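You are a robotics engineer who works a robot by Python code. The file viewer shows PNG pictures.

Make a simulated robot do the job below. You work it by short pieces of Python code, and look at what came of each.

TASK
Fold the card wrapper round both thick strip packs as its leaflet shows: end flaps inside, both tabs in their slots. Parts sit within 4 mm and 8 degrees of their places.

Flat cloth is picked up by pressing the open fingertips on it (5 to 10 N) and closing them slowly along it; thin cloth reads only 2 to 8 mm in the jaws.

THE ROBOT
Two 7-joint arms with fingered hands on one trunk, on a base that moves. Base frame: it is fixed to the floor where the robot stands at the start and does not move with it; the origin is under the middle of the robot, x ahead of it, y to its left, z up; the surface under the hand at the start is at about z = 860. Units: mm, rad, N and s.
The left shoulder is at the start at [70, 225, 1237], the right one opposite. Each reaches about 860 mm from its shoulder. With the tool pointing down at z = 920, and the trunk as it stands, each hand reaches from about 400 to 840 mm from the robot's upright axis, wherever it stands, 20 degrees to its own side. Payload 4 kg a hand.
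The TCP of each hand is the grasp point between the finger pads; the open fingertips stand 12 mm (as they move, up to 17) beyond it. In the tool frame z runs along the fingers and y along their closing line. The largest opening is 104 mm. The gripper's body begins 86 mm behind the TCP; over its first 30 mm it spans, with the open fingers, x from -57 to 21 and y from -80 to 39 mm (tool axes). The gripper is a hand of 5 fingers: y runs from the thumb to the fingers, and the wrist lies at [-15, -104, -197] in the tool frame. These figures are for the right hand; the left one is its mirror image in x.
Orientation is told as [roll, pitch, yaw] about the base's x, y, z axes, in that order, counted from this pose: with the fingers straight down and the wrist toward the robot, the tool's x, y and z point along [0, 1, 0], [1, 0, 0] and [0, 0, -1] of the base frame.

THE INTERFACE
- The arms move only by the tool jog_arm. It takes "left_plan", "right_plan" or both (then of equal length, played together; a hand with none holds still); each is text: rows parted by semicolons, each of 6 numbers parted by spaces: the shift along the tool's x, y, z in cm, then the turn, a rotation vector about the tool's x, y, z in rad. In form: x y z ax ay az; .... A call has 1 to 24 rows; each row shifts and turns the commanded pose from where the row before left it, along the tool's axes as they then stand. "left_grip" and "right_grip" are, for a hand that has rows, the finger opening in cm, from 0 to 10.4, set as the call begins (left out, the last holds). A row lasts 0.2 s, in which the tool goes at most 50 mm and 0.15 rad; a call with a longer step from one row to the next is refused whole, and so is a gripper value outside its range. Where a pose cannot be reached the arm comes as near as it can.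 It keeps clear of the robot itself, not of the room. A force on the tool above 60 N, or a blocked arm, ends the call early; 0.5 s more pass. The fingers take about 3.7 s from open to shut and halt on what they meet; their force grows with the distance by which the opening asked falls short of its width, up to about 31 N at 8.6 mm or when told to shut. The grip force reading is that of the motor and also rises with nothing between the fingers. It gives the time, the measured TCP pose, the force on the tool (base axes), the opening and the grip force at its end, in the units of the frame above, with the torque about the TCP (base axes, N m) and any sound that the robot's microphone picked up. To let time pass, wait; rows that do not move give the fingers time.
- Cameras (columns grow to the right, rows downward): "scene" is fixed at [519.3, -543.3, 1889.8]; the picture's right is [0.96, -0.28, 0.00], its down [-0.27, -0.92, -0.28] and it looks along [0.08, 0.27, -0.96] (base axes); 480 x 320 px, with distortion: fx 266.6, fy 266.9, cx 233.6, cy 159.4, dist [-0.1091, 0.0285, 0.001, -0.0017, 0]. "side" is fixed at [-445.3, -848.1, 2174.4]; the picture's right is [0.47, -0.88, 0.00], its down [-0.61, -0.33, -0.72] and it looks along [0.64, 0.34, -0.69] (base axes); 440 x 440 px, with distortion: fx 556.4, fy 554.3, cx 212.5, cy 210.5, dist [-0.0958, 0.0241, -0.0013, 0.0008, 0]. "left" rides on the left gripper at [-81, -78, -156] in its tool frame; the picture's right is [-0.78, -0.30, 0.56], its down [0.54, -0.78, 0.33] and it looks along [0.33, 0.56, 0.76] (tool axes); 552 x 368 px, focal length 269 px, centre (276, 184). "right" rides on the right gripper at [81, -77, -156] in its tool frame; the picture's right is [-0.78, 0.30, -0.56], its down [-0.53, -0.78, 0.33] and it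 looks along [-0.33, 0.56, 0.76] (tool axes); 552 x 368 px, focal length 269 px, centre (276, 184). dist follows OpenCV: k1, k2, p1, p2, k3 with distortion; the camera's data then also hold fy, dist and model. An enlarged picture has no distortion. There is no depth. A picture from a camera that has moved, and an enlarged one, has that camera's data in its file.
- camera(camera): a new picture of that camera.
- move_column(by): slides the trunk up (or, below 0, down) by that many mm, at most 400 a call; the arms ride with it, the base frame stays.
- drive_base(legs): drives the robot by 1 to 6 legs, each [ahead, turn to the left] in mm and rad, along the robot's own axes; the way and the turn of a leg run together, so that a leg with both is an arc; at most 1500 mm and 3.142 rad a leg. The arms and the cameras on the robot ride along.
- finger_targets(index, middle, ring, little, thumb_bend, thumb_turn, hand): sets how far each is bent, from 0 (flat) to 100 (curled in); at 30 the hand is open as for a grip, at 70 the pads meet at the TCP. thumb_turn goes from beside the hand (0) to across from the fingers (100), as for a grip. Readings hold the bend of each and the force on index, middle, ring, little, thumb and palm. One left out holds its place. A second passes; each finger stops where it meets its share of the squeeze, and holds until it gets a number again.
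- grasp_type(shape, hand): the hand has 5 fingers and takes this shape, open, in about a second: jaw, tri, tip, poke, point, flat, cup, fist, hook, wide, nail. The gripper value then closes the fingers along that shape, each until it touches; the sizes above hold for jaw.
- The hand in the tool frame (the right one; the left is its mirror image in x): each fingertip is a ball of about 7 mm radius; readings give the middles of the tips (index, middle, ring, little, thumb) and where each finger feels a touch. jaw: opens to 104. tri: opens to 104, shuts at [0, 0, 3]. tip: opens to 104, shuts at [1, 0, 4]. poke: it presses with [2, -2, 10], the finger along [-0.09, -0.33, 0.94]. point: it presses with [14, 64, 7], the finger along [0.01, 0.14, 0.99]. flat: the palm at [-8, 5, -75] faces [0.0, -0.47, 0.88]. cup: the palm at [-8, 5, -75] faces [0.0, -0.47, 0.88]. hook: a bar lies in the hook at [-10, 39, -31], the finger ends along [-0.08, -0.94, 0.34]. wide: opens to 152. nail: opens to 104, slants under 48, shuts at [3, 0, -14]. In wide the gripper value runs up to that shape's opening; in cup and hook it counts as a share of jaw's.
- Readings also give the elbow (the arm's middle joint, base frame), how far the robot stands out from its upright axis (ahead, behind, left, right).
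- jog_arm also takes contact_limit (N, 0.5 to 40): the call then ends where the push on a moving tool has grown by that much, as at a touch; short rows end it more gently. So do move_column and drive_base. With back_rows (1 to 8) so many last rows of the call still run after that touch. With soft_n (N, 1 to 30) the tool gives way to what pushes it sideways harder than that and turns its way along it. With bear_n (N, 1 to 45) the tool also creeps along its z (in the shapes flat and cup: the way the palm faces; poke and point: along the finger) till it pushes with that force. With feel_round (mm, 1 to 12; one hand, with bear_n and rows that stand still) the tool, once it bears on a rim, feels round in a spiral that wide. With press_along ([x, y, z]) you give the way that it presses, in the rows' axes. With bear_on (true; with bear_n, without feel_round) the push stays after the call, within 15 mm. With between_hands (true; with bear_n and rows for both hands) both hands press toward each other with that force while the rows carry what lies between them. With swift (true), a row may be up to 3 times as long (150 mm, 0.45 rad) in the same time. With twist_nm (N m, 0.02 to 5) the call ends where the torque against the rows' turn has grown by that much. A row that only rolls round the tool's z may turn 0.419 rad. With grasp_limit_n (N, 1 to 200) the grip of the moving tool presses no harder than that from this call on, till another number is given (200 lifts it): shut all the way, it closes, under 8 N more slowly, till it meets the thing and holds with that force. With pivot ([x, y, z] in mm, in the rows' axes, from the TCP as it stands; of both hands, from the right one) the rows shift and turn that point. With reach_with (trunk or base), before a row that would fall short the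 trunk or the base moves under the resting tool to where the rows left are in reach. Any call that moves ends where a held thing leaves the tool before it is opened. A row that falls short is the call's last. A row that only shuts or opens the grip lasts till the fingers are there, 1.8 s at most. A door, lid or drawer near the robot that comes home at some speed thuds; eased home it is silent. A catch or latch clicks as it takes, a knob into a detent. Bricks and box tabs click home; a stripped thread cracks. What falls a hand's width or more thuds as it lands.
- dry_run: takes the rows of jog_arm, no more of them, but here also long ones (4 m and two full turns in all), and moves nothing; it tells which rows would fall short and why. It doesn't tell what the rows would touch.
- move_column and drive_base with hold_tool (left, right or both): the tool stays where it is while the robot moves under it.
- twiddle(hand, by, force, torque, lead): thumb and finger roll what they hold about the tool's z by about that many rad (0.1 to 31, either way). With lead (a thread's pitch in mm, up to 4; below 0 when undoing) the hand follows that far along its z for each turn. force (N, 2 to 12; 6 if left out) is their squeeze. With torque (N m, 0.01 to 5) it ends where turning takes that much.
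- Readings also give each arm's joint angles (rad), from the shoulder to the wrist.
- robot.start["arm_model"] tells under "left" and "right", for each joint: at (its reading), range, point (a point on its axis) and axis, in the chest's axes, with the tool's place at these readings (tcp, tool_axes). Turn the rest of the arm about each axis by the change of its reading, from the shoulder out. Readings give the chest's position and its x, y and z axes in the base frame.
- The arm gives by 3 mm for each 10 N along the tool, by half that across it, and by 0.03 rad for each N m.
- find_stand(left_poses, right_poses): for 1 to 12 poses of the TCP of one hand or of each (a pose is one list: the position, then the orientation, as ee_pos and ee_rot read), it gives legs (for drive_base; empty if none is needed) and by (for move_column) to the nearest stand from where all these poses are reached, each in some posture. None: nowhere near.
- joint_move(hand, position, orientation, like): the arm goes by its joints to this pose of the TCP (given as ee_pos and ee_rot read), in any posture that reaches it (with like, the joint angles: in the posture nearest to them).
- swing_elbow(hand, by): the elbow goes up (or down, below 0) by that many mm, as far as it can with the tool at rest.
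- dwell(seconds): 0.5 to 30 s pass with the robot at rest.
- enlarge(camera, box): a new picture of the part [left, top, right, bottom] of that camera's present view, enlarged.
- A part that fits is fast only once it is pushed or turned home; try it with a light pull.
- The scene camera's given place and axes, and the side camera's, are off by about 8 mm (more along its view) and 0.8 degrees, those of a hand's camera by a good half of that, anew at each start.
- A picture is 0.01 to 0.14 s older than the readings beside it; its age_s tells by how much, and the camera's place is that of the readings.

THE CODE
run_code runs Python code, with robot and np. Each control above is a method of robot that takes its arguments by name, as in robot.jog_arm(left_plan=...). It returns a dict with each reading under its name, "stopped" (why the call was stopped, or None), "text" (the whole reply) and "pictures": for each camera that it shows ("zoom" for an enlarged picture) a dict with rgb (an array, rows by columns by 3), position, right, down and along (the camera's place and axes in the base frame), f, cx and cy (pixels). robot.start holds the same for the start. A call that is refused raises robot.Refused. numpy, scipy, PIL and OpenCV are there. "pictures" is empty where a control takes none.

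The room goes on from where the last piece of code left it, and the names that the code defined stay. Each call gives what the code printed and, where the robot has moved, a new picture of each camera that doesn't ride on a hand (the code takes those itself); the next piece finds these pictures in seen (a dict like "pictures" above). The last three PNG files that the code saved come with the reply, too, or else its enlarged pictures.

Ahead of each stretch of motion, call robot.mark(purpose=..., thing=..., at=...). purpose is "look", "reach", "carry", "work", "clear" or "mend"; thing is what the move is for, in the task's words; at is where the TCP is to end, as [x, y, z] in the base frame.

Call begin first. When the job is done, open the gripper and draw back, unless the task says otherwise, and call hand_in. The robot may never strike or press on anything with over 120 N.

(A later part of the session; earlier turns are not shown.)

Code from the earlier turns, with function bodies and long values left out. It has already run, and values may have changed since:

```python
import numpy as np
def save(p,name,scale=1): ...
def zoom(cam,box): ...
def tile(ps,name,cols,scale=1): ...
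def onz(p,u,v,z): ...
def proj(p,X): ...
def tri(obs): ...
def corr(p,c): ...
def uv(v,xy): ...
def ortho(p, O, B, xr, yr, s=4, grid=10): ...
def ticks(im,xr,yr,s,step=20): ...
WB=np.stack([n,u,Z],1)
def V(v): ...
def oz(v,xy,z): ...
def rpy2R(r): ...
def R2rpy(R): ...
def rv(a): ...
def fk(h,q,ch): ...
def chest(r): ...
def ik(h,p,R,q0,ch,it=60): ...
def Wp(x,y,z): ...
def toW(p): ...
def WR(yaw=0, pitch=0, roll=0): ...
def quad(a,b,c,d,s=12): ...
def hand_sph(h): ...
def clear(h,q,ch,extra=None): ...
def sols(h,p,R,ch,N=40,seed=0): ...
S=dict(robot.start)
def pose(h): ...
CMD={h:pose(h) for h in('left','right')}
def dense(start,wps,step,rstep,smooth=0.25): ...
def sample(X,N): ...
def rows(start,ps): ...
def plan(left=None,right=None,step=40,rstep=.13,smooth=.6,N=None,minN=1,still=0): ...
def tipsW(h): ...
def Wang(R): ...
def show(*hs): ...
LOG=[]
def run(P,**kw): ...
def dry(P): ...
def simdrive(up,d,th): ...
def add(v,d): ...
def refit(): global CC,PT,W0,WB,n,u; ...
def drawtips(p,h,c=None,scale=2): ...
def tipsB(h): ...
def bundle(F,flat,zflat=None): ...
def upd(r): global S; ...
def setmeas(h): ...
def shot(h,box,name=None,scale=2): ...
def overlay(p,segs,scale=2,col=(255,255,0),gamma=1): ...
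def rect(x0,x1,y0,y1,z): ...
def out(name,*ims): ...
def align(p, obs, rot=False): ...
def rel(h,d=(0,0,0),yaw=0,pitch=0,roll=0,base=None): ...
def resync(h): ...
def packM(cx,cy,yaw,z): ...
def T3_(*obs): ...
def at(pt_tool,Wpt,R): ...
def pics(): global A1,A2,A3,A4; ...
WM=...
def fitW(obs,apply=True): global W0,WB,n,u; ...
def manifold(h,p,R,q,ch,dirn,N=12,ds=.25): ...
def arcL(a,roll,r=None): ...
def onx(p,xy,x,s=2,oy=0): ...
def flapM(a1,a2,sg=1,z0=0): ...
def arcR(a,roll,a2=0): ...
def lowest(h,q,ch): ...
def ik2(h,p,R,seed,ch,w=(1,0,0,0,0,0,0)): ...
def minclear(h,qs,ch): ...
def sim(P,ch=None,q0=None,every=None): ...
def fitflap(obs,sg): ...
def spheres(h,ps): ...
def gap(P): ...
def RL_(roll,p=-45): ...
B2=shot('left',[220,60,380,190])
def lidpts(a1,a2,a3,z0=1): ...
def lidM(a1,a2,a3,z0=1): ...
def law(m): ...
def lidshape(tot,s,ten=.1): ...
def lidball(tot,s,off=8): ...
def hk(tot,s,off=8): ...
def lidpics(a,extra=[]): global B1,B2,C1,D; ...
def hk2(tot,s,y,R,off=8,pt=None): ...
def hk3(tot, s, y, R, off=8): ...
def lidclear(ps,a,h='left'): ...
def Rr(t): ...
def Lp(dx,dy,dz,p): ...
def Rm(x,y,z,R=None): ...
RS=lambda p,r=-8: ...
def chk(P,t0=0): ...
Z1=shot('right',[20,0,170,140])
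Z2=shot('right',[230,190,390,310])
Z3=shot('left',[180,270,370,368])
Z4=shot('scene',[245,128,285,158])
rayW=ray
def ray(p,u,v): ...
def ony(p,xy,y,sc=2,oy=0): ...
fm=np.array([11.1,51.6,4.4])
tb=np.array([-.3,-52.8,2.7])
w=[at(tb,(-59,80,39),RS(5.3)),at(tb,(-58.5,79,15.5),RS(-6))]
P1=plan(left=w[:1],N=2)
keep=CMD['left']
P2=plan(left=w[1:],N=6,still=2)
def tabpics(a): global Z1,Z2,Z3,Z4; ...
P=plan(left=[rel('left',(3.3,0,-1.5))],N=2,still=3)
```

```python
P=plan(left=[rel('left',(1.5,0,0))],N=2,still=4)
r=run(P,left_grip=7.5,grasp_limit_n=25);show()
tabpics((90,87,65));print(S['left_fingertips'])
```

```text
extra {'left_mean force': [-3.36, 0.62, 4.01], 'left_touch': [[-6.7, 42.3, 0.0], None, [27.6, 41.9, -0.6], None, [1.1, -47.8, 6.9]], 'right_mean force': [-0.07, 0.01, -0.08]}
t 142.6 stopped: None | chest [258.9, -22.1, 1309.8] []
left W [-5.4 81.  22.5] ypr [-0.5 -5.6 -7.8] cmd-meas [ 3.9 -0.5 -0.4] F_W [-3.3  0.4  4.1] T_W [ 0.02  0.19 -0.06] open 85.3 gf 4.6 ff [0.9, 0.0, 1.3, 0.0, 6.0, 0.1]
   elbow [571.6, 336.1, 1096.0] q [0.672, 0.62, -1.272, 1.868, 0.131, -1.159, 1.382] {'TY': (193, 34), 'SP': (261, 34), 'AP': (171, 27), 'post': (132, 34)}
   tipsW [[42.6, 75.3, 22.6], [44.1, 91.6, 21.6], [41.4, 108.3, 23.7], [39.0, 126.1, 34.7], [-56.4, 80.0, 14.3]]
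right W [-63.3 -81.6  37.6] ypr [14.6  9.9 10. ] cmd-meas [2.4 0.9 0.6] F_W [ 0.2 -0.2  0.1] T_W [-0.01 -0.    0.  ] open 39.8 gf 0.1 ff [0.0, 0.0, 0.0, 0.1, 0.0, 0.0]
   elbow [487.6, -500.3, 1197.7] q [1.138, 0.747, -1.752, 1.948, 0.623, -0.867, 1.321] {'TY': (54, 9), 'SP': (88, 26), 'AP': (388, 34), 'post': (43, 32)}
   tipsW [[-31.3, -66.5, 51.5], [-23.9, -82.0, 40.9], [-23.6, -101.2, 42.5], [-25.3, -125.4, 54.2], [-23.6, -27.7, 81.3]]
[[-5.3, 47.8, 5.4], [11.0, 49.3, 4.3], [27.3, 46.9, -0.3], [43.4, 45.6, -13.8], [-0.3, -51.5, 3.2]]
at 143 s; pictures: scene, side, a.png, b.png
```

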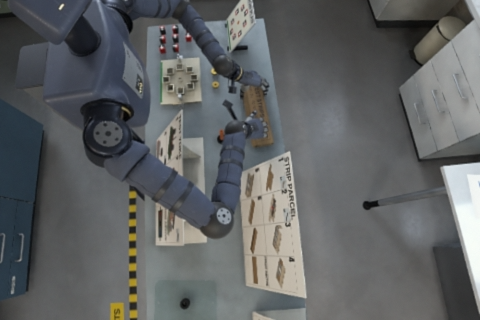

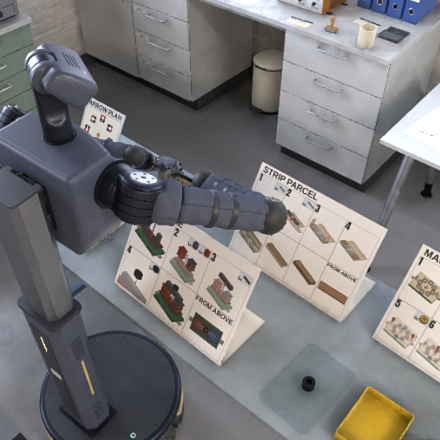

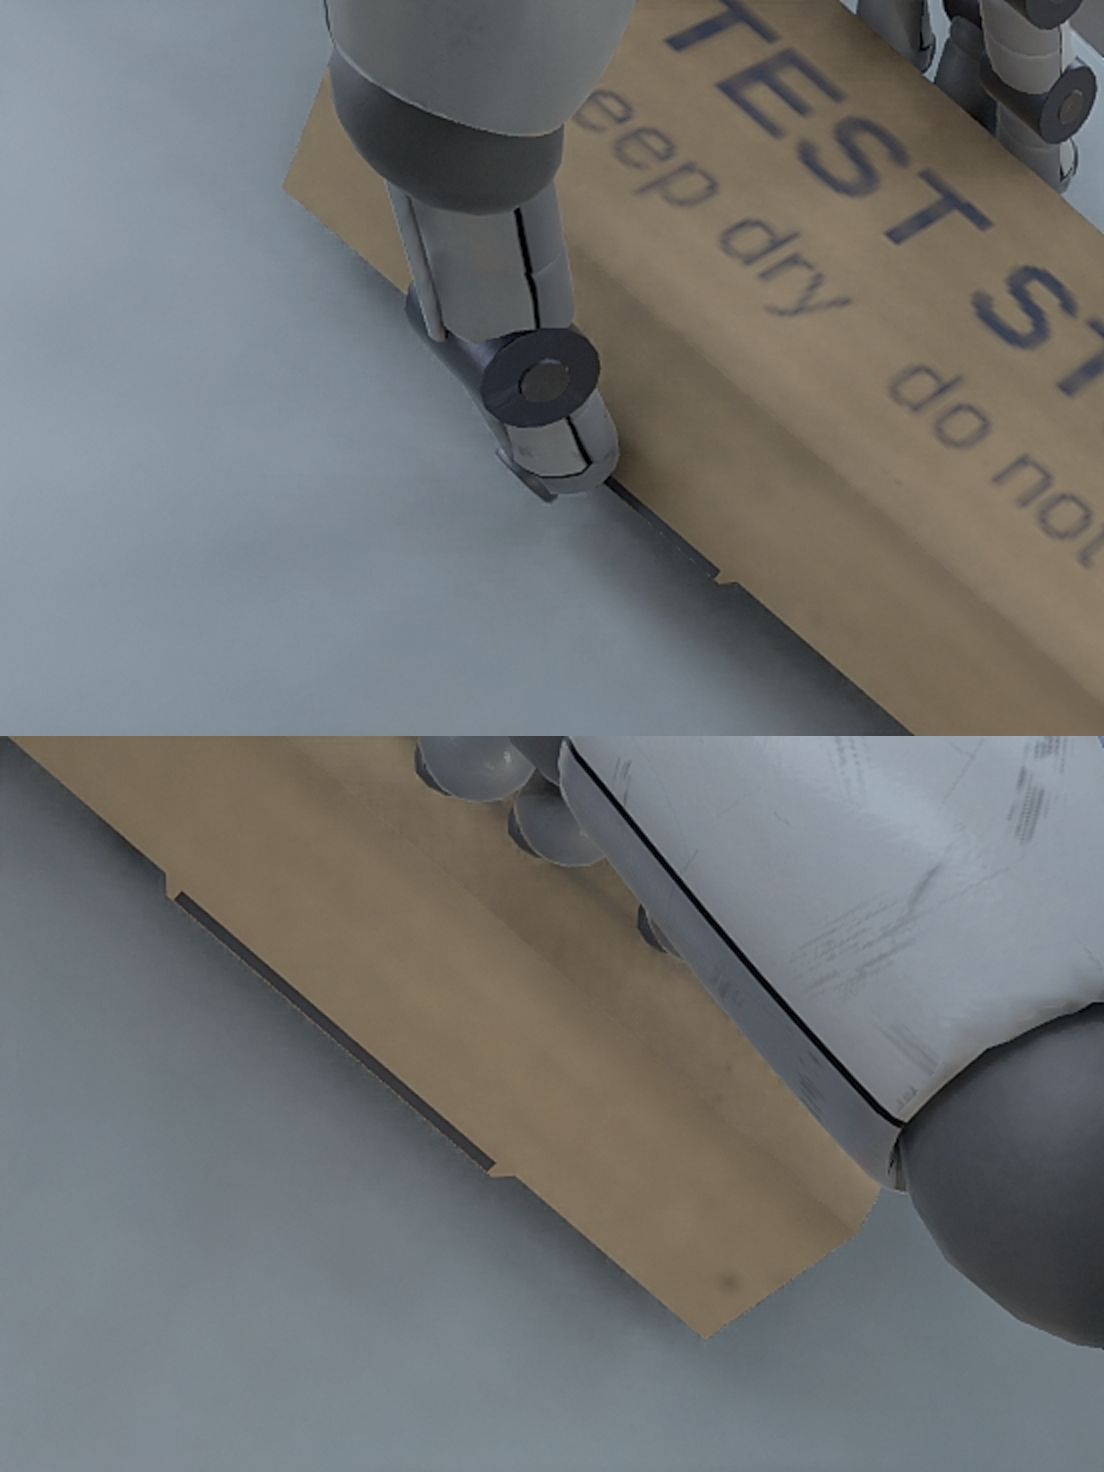

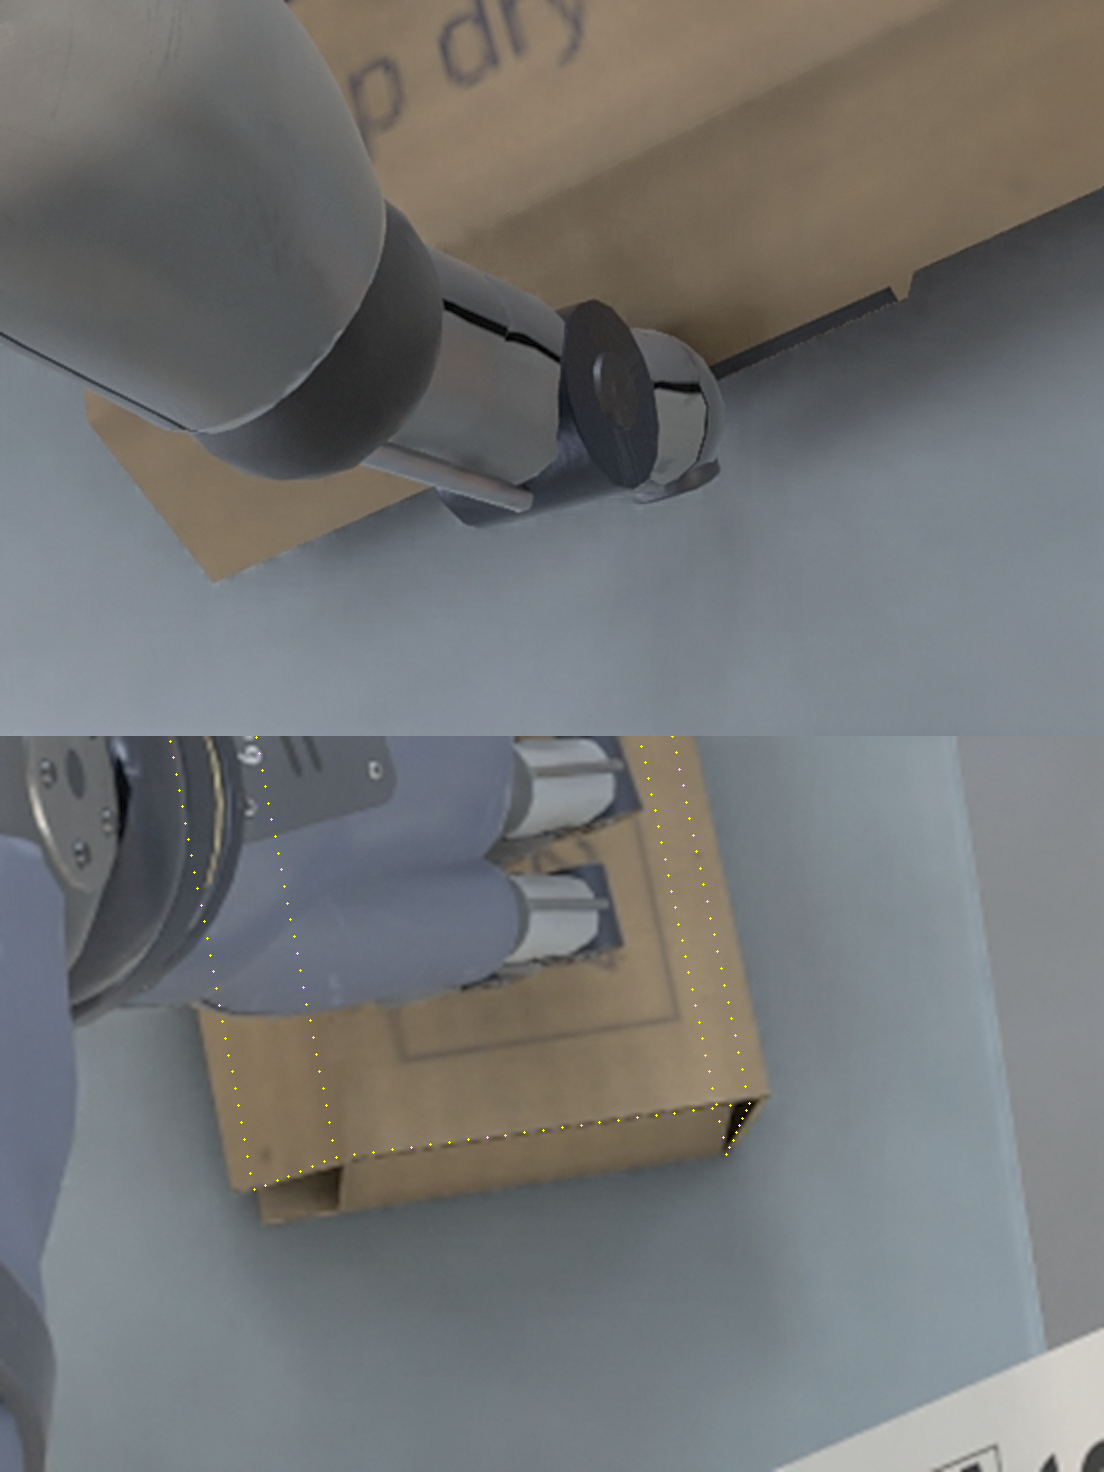

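```python
T3_((Z1,(718,586),2,0),(Z3,(905,299),2,0));T3_((Z1,(283,187),2,0),(Z3,(215,582),2,0))
print('c3 L',ony(Z3,(88,420),147),ony(Z3,(215,582),143.8))
print('c3 R',ony(Z2,(860,1230),-147,2,736),'cornerR',ony(Z2,(707,1338),-143.6,2,736))
print(S['left_bend'],S['right_bend'],S['text'][:400])
for L in LOG[-9:]: print(L['t'],L['left_bend'],L['left_fingertips'][4],L['left_grip_width'])
```

```text
[-51.   55.2  -1.7] [0.2, 0.2]
[-48.3 153.   -2.6] [0.0, 0.0]
c3 L [-33.8 147.   26.5] [-51.8 143.8   9.7]
c3 R [ -34.1 -147.    27.6] cornerR [ -52.5 -143.6   11.9]
[38.0, 38.0, 40.0, 41.0, 38.0, 98.0] [60.0, 52.0, 57.0, 68.0, 73.0, 14.0] t: 142.6
left_ee_pos: [776.4, -19.4, 882.2]
left_ee_rot: [-0.136, -0.098, -0.142]
left_wrist_force: [-3.2, 0.9, 4.1]
left_mean force: [-3.36, 0.62, 4.01]
left_ft_torque: [0.05, 0.18, -0.06]
left_grip_width: 85.3
left_grasp_force: 4.6
left_shape: wide
left_bend: [38.0, 38.0, 40.0, 41.0, 38.0, 98.0]
left_finger forces: [0.9, 0.0, 1.3, 0.0, 6.0, 0.1]
left_fingertips: [[-5.3, 47.8, 5.4], [11.0, 49.3, 
122.5 [14.0, 16.0, 13.0, 0.0, 0.0, 100.0] [-0.1, -84.4, -17.5] 151.7
125.0 [14.0, 16.0, 13.0, 0.0, 0.0, 100.0] [-0.1, -84.4, -17.5] 151.8
129.0 [14.0, 16.0, 13.0, 0.0, 0.0, 100.0] [0.3, -83.4, -16.1] 151.6
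133.1 [37.0, 37.0, 37.0, 40.0, 37.0, 98.0] [-0.3, -50.8, 2.8] 86.0
135.8 [38.0, 38.0, 38.0, 40.0, 39.0, 99.0] [1.4, -49.8, 2.5] 81.8
137.7 [38.0, 38.0, 38.0, 40.0, 39.0, 98.0] [-2.2, -49.1, 3.0] 82.0
140.2 [35.0, 35.0, 35.0, 38.0, 37.0, 98.0] [0.1, -52.3, 3.1] 88.8
141.2 [38.0, 38.0, 40.0, 41.0, 38.0, 98.0] [-0.4, -52.0, 2.7] 85.3
142.6 [38.0, 38.0, 40.0, 41.0, 38.0, 98.0] [-0.3, -51.5, 3.2] 85.3
at 143 s; pictures: none, as the robot has not moved
```

```python
r=upd(robot.finger_targets(thumb_bend=44,hand='left'));show()
tabpics((83,94,62));print(S['left_fingertips'],S['left_bend'])
```

```text
extra {'left_mean force': [-4.16, 1.21, 3.36], 'left_touch': [[-6.2, 41.6, -0.1], None, [27.0, 41.7, -0.5], None, [0.0, -43.2, 6.1]], 'right_mean force': [0.24, -0.16, -0.03]}
t 143.5 stopped: None | chest [258.9, -22.0, 1309.8] []
left W [-5.6 82.2 21. ] ypr [-0.7 -5.5 -7.6] cmd-meas [ 4.1 -1.7  1.1] F_W [-4.5 -0.3  2.4] T_W [ 0.03  0.13 -0.08] open 80.1 gf 4.9 ff [1.7, 0.0, 1.5, 0.1, 7.1, 0.0]
   elbow [567.7, 331.6, 1091.4] q [0.672, 0.621, -1.274, 1.868, 0.127, -1.159, 1.382] {'TY': (194, 34), 'SP': (261, 34), 'AP': (170, 27), 'post': (131, 34)}
   tipsW [[42.2, 75.9, 21.7], [44.0, 92.6, 20.1], [41.4, 109.3, 22.2], [39.0, 127.1, 33.3], [-52.9, 80.9, 14.6]]
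right W [-63.3 -81.5  37.6] ypr [14.6  9.9 10. ] cmd-meas [2.4 0.8 0.6] F_W [-0.3 -0.6 -0.1] T_W [ 0.01 -0.02  0.04] open 39.8 gf 0.0 ff [0.1, 0.1, 0.0, 0.0, 0.0, 0.0]
   elbow [487.6, -500.3, 1197.7] q [1.138, 0.747, -1.752, 1.948, 0.623, -0.867, 1.321] {'TY': (54, 9), 'SP': (88, 26), 'AP': (388, 34), 'post': (43, 32)}
   tipsW [[-31.3, -66.4, 51.5], [-23.9, -81.9, 40.9], [-23.6, -101.1, 42.5], [-25.3, -125.3, 54.2], [-23.6, -27.6, 81.3]]
[[-5.8, 47.6, 4.7], [11.0, 49.3, 4.3], [27.3, 46.9, -0.3], [43.4, 45.6, -13.8], [-1.0, -47.7, 1.9]] [39.0, 38.0, 40.0, 41.0, 42.0, 98.0]
at 144 s; pictures: scene, side, a.png, b.png
```

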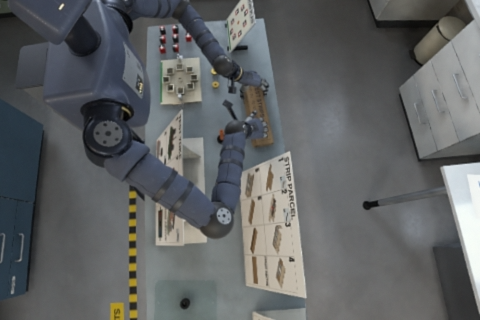

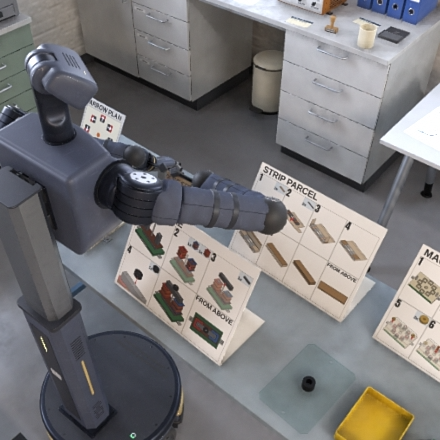

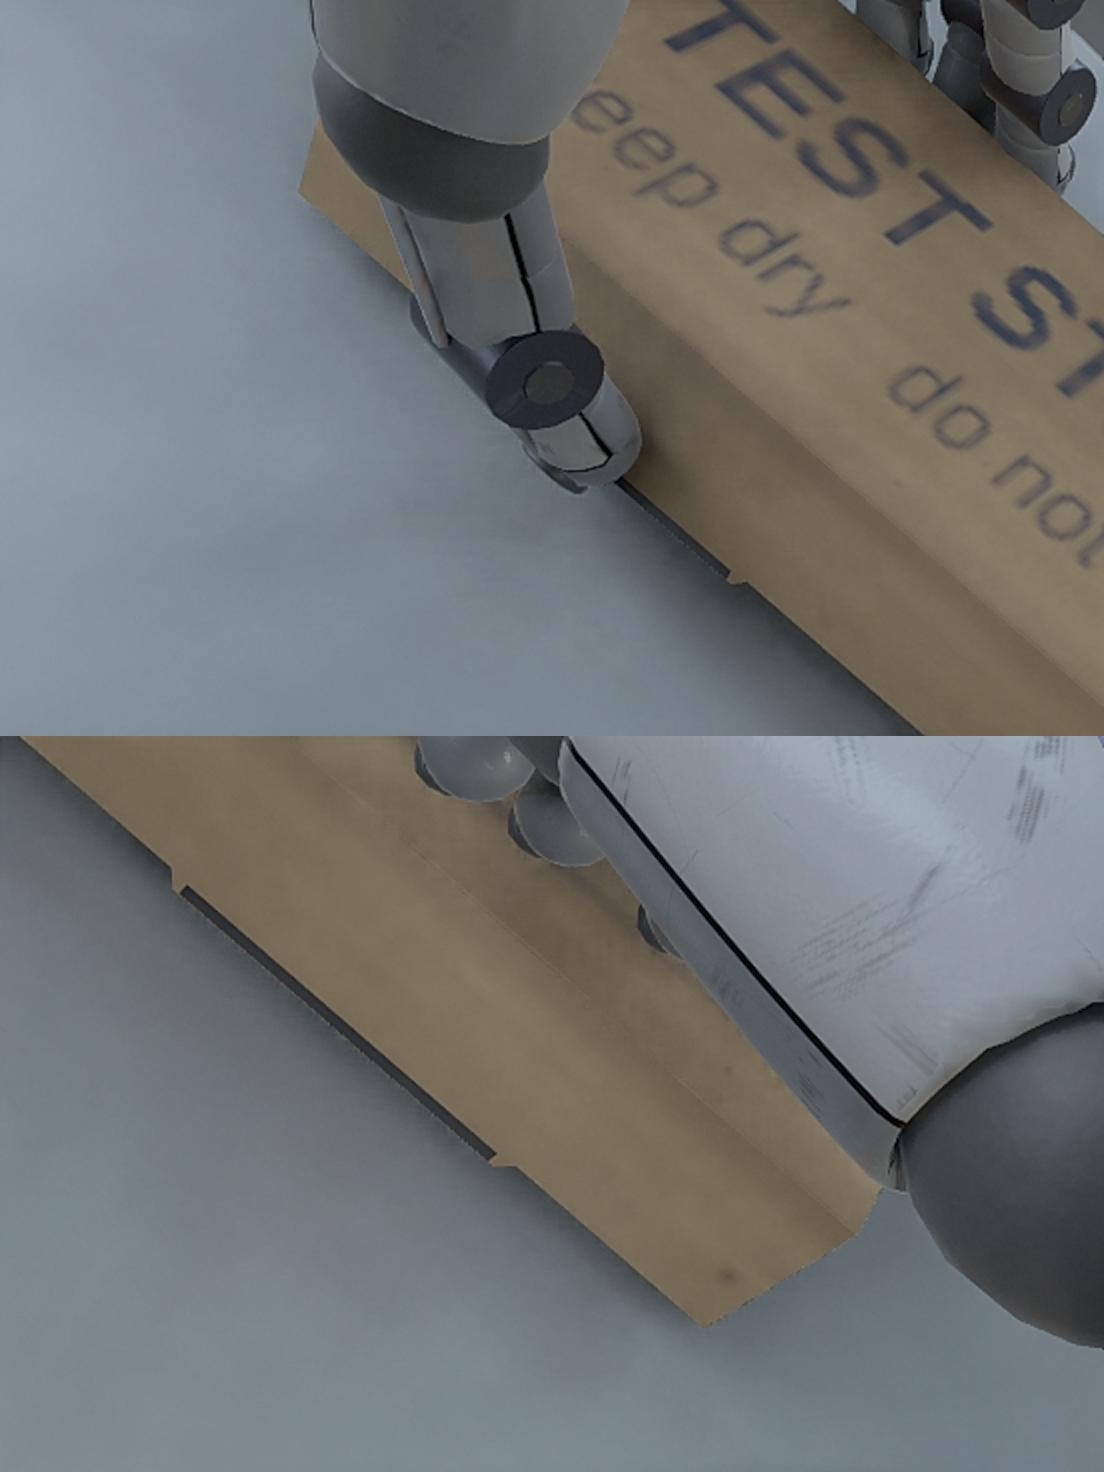

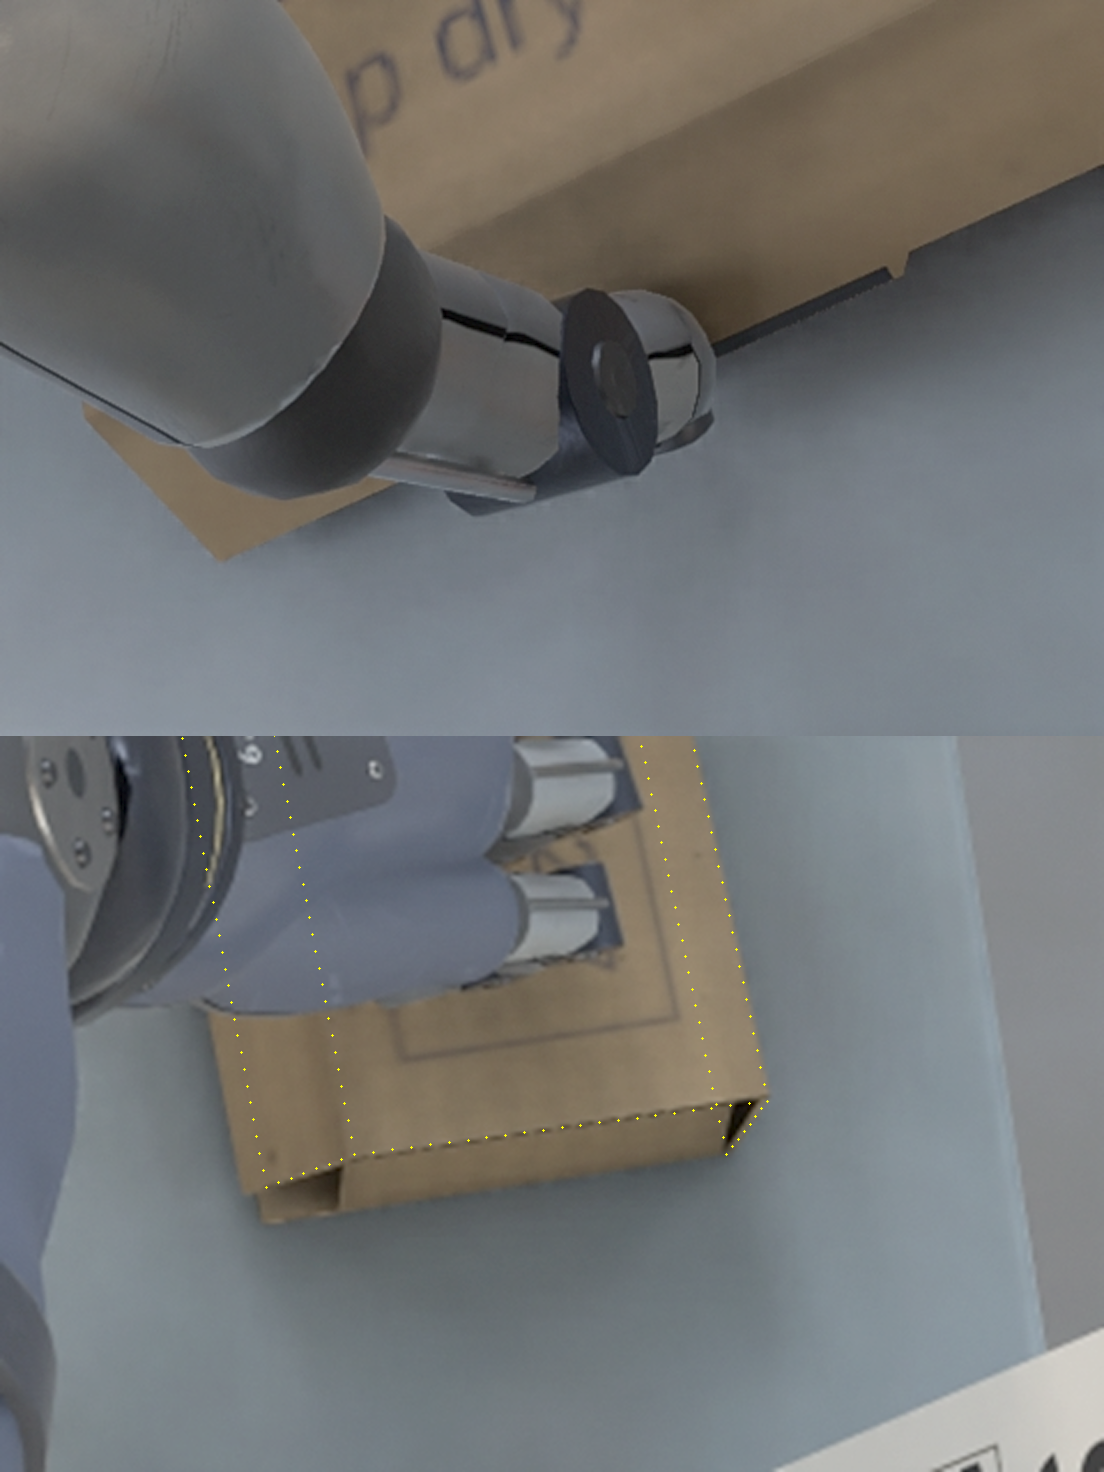

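```python
r=upd(robot.finger_targets(thumb_bend=50,hand='left'));show()
tabpics((83,96,66));print(S['left_fingertips'],S['left_bend'])
```

```text
extra {'left_mean force': [-4.78, 1.2, 1.82], 'left_touch': [[-5.7, 41.8, -0.3], None, [27.0, 42.6, -1.3], None, [0.2, -40.1, 5.2]], 'right_mean force': [-0.19, -0.13, -0.04]}
t 144.6 stopped: None | chest [259.0, -22.0, 1309.8] []
left W [-5.2 80.2 20.4] ypr [-0.7 -5.5 -7.6] cmd-meas [3.7 0.2 1.7] F_W [-5.   0.9  2.3] T_W [ 0.06  0.08 -0.07] open 77.5 gf 5.9 ff [1.8, 0.0, 2.3, 0.0, 7.8, 0.1]
   elbow [571.0, 334.1, 1094.8] q [0.67, 0.62, -1.274, 1.866, 0.127, -1.159, 1.382] {'TY': (194, 34), 'SP': (261, 34), 'AP': (170, 27), 'post': (130, 34)}
   tipsW [[41.9, 74.3, 21.8], [44.4, 90.6, 19.5], [41.8, 107.4, 21.6], [39.4, 125.1, 32.7], [-49.8, 78.6, 15.1]]
right W [-63.2 -81.5  37.6] ypr [14.6  9.9 10. ] cmd-meas [2.3 0.8 0.6] F_W [-0.7 -0.   0. ] T_W [ 0.01  0.   -0.01] open 39.8 gf 0.1 ff [0.1, 0.0, 0.1, 0.1, 0.1, 0.0]
   elbow [487.6, -500.3, 1197.7] q [1.138, 0.747, -1.752, 1.948, 0.623, -0.867, 1.321] {'TY': (54, 9), 'SP': (88, 26), 'AP': (388, 34), 'post': (43, 32)}
   tipsW [[-31.2, -66.4, 51.5], [-23.8, -81.9, 40.9], [-23.5, -101.1, 42.5], [-25.2, -125.3, 54.2], [-23.5, -27.6, 81.3]]
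[[-5.5, 47.0, 3.9], [11.0, 49.3, 4.3], [27.3, 46.9, -0.3], [43.4, 45.6, -13.8], [-1.4, -44.9, 1.1]] [39.0, 38.0, 40.0, 41.0, 44.0, 98.0]
at 145 s; pictures: scene, side, a.png, b.png
```

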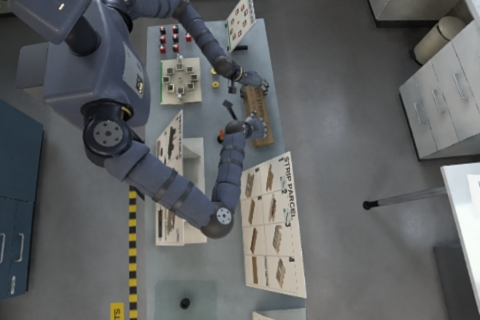

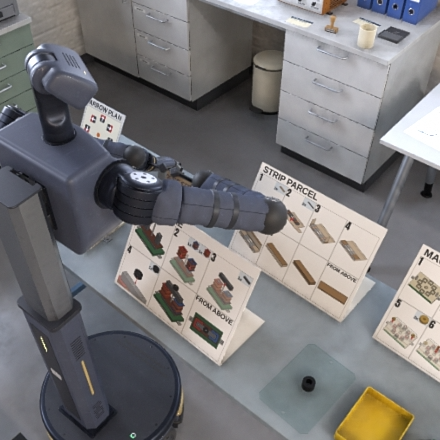

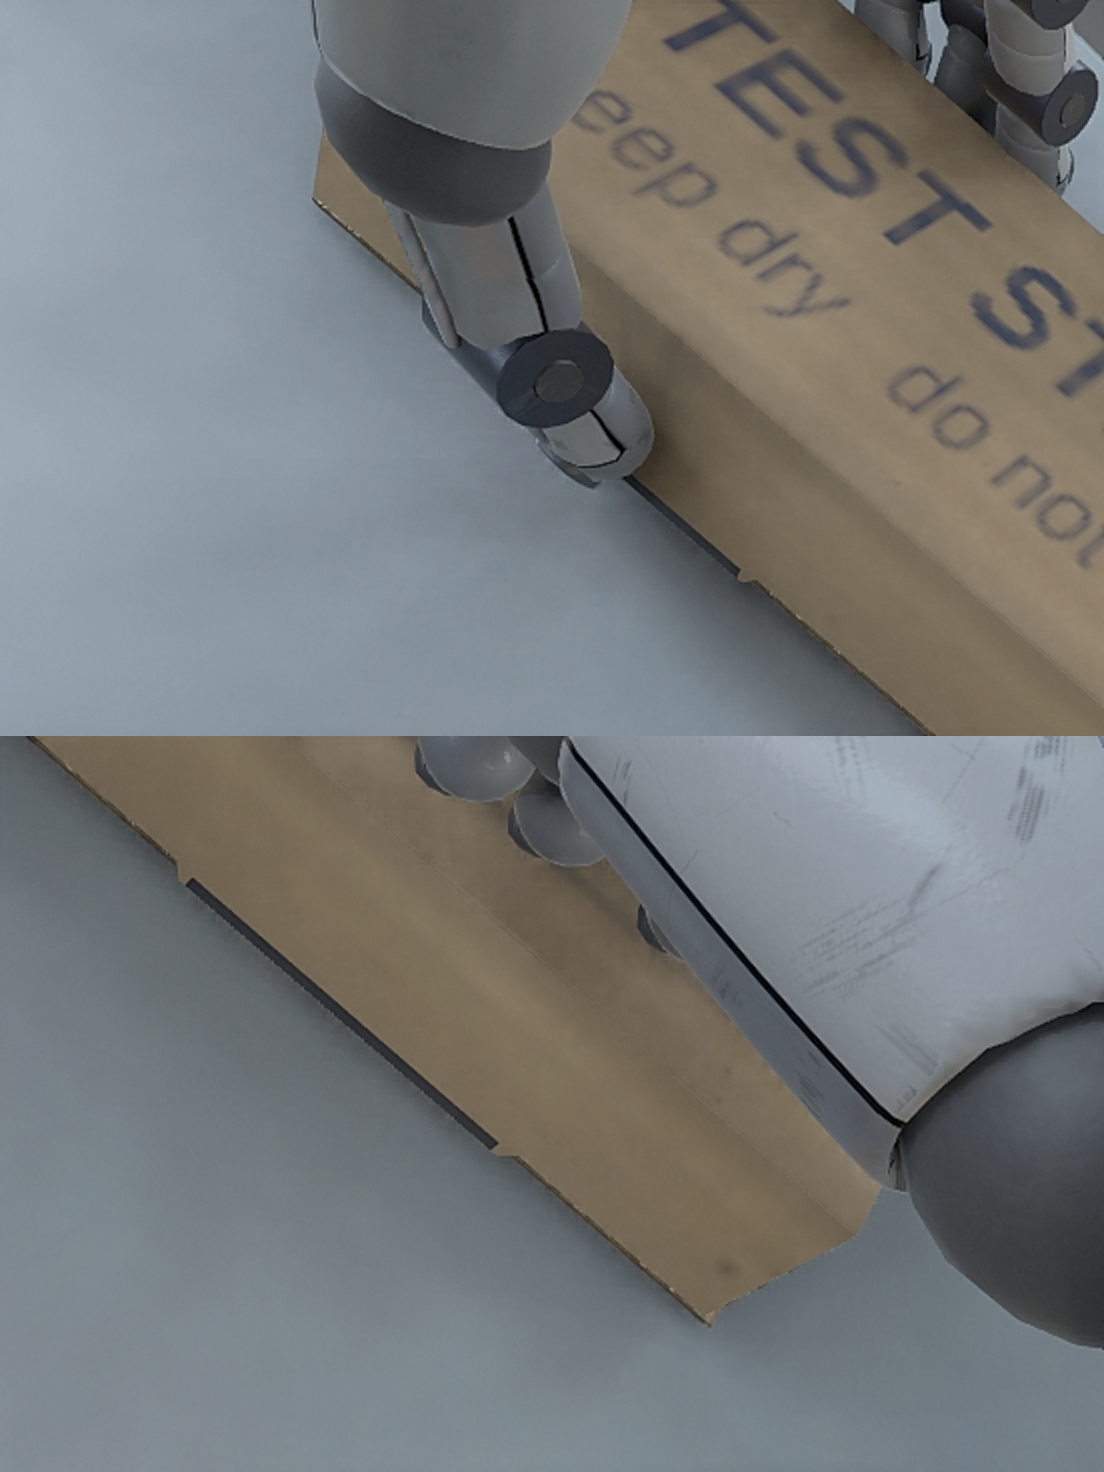

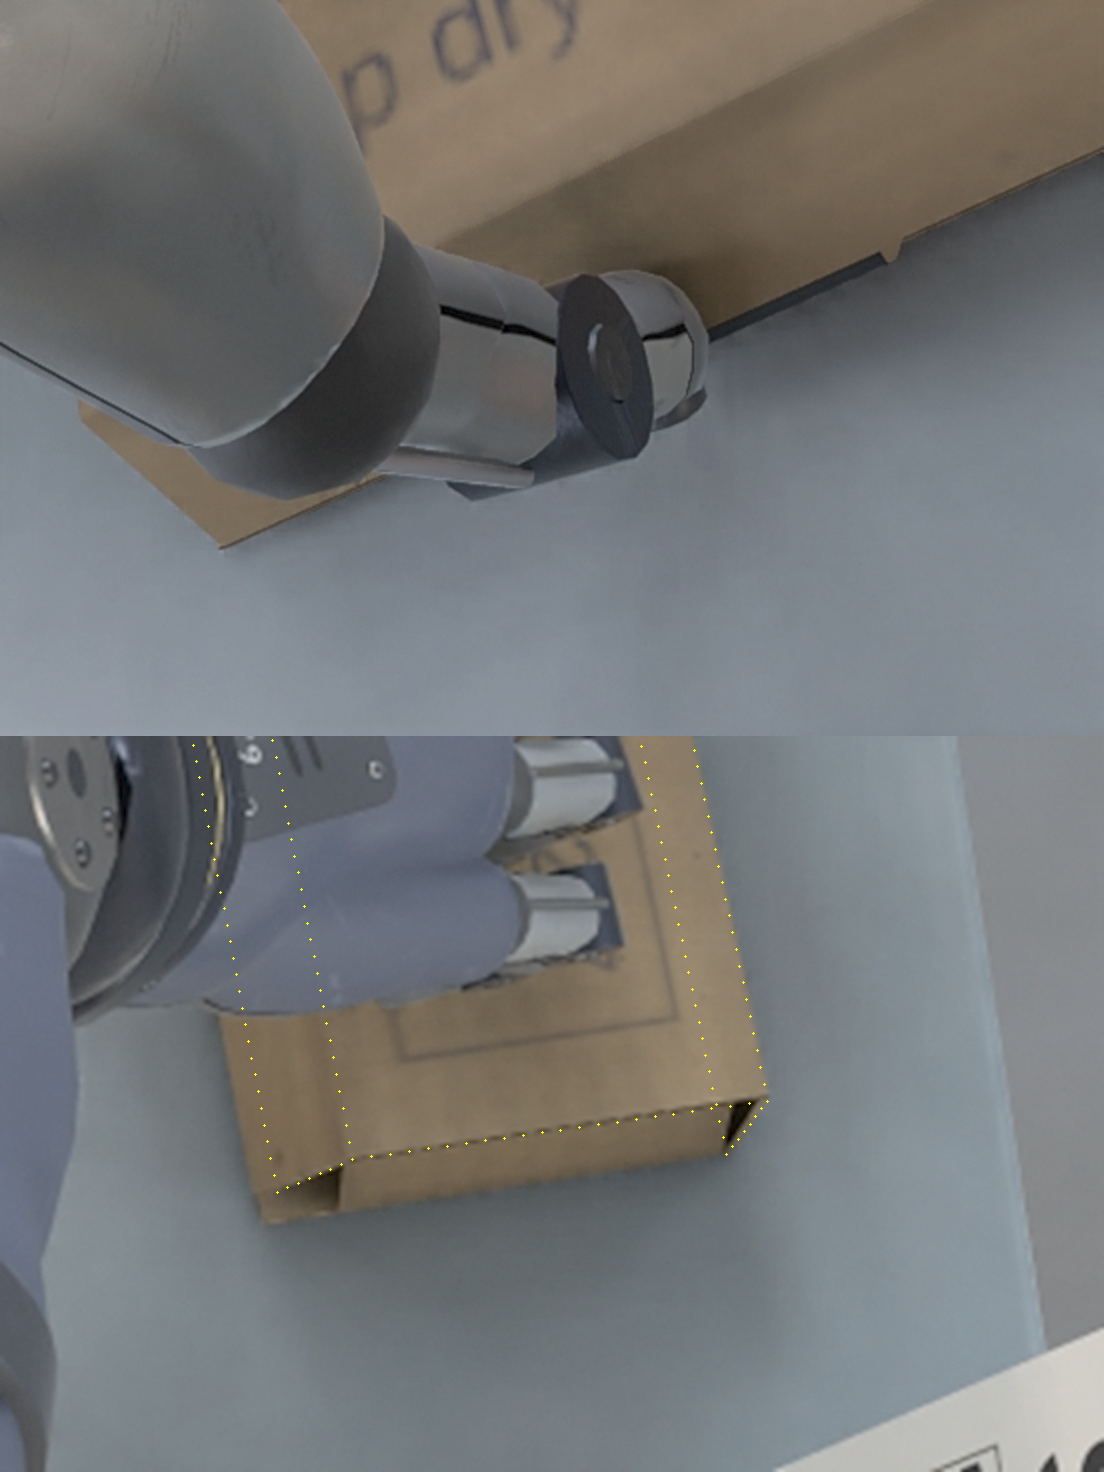

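```python
r=robot.camera(camera='left');print({k:r[k] for k in r if k in('t','left_bend','left_finger forces','left_grip_width')})
print('lip corner L (left cam)',ony(Z3,(220,548),147),'c3',ony(Z3,(79,413),147),'tab in',ony(Z3,(893,262),52.1))
print('right cam: lip corner R',ony(Z2,(710,1324),-147.3,2,736),'wall corner',ony(Z2,(707,1316),-143.7,2,736),'c3',ony(Z2,(857,1235),-147,2,736))
Z5=shot('right',[305,255,350,290]);Z6=shot('right',[72,40,105,65]);Z7=shot('scene',[250,142,266,153])
out('a.png',overlay(Z5,[],2,gamma=.6),overlay(Z6,[],2,gamma=.6));out('b.png',overlay(Z7,lidM(83,98.5,52),2.3,gamma=.7))
```

```text
{}
lip corner L (left cam) [-46.4 147.   -2.4] c3 [-32.8 147.   22.3] tab in [-48.5  52.1  -0.8]
right cam: lip corner R [ -47.1 -147.3    2.7] wall corner [ -48.7 -143.7    8.4] c3 [ -34.6 -147.    27.2]
at 145 s; pictures: a.png, b.png
```

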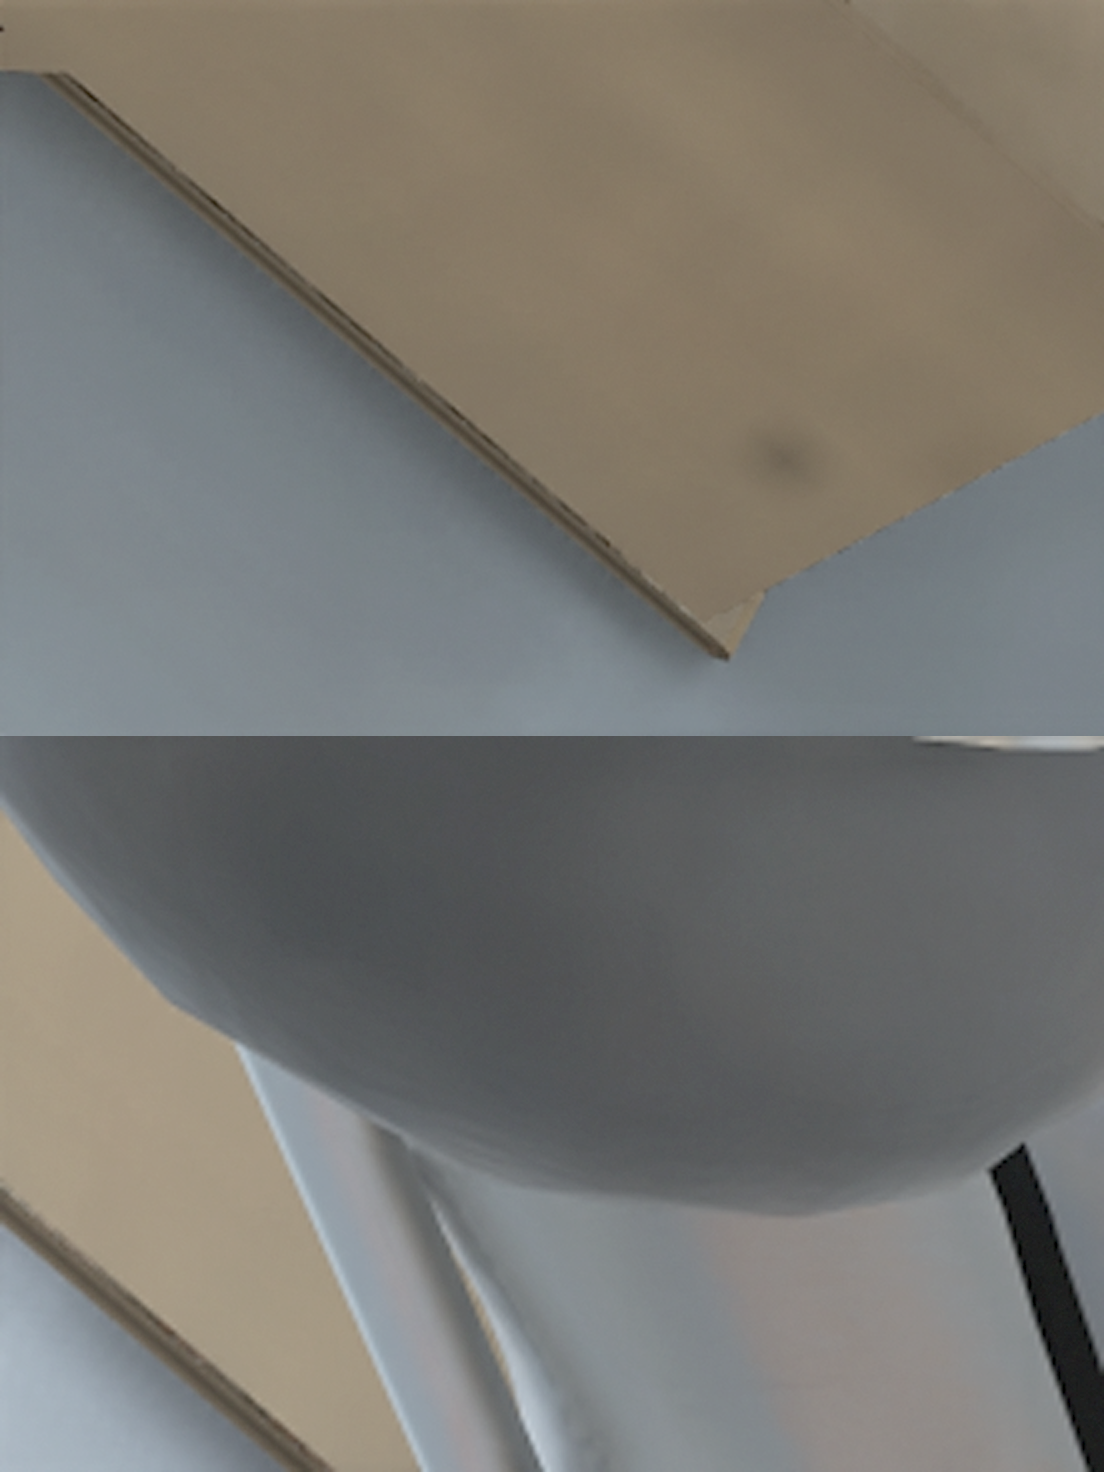

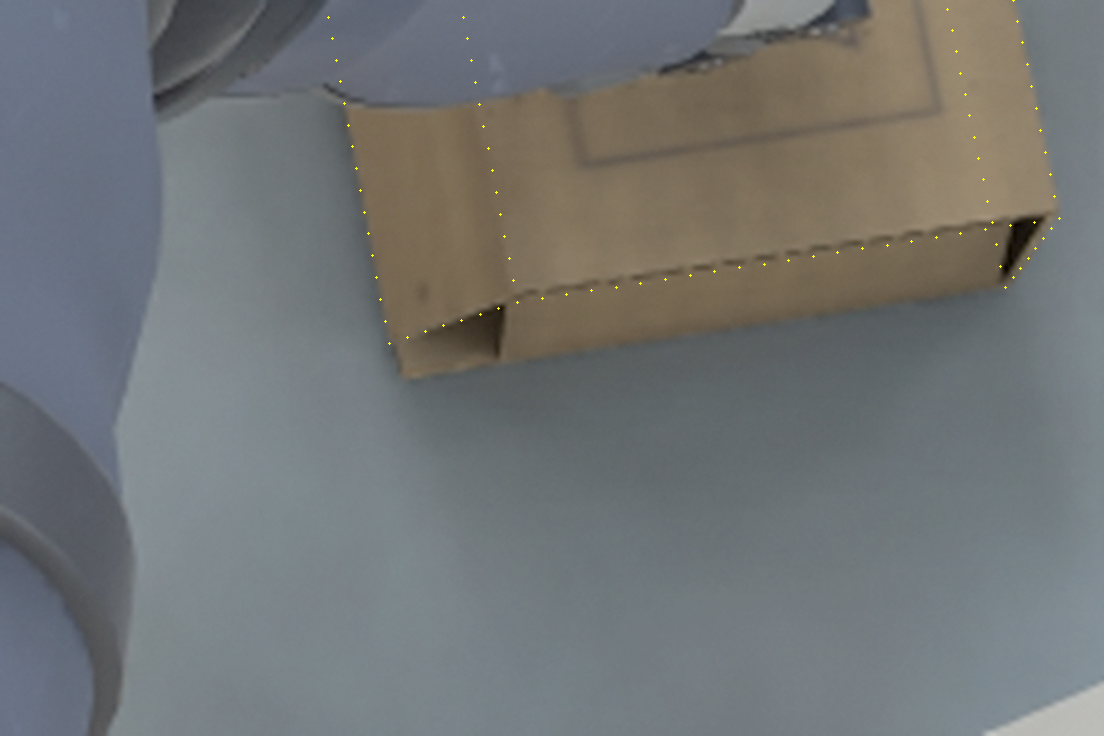

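```python
P=plan(left=[rel('left',(2.5,0,-.5))],N=2,still=4)
r=run(P,left_grip=6.7);show()
tabpics((80,98,70));print(S['left_fingertips'],S['left_bend'])
```

```text
extra {'left_mean force': [-4.91, 1.47, 3.46], 'left_touch': [[-5.8, 39.8, 0.4], [10.6, 38.5, 3.4], [27.0, 39.1, -1.7], None, [0.8, -43.1, 5.9]], 'right_mean force': [0.25, 0.12, -0.18]}
t 146.1 stopped: None | chest [258.6, -22.0, 1309.8] []
left W [-3.2 81.3 21.2] ypr [-0.5 -5.4 -7.9] cmd-meas [ 4.3 -0.9  0.4] F_W [-4.6  0.7  3. ] T_W [ 0.03  0.18 -0.03] open 78.4 gf 4.8 ff [1.0, 0.4, 0.3, 0.1, 7.3, 0.0]
   elbow [573.1, 333.9, 1092.2] q [0.674, 0.614, -1.272, 1.857, 0.134, -1.155, 1.379] {'TY': (195, 34), 'SP': (259, 34), 'AP': (172, 27), 'post': (131, 34)}
   tipsW [[42.1, 76.1, 21.4], [42.5, 91.7, 20.0], [41.8, 108.8, 21.3], [39.2, 125.8, 32.4], [-50.2, 80.6, 14.0]]
right W [-63.5 -81.5  37.7] ypr [14.6  9.9 10. ] cmd-meas [2.6 0.8 0.5] F_W [0.1 0.5 0.4] T_W [-0.    0.01  0.  ] open 39.8 gf 0.1 ff [0.0, 0.0, 0.0, 0.1, 0.0, 0.0]
   elbow [487.6, -500.3, 1197.7] q [1.138, 0.747, -1.752, 1.948, 0.623, -0.867, 1.321] {'TY': (54, 9), 'SP': (88, 26), 'AP': (389, 34), 'post': (42, 32)}
   tipsW [[-31.5, -66.5, 51.6], [-24.1, -81.9, 41.0], [-23.8, -101.1, 42.6], [-25.5, -125.4, 54.3], [-23.8, -27.6, 81.4]]
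[[-4.8, 45.1, 4.8], [10.9, 45.5, 4.1], [27.6, 45.0, 0.4], [42.9, 43.5, -13.1], [-0.1, -47.4, 2.7]] [40.0, 41.0, 41.0, 43.0, 40.0, 99.0]
at 146 s; pictures: scene, side, a.png, b.png
```

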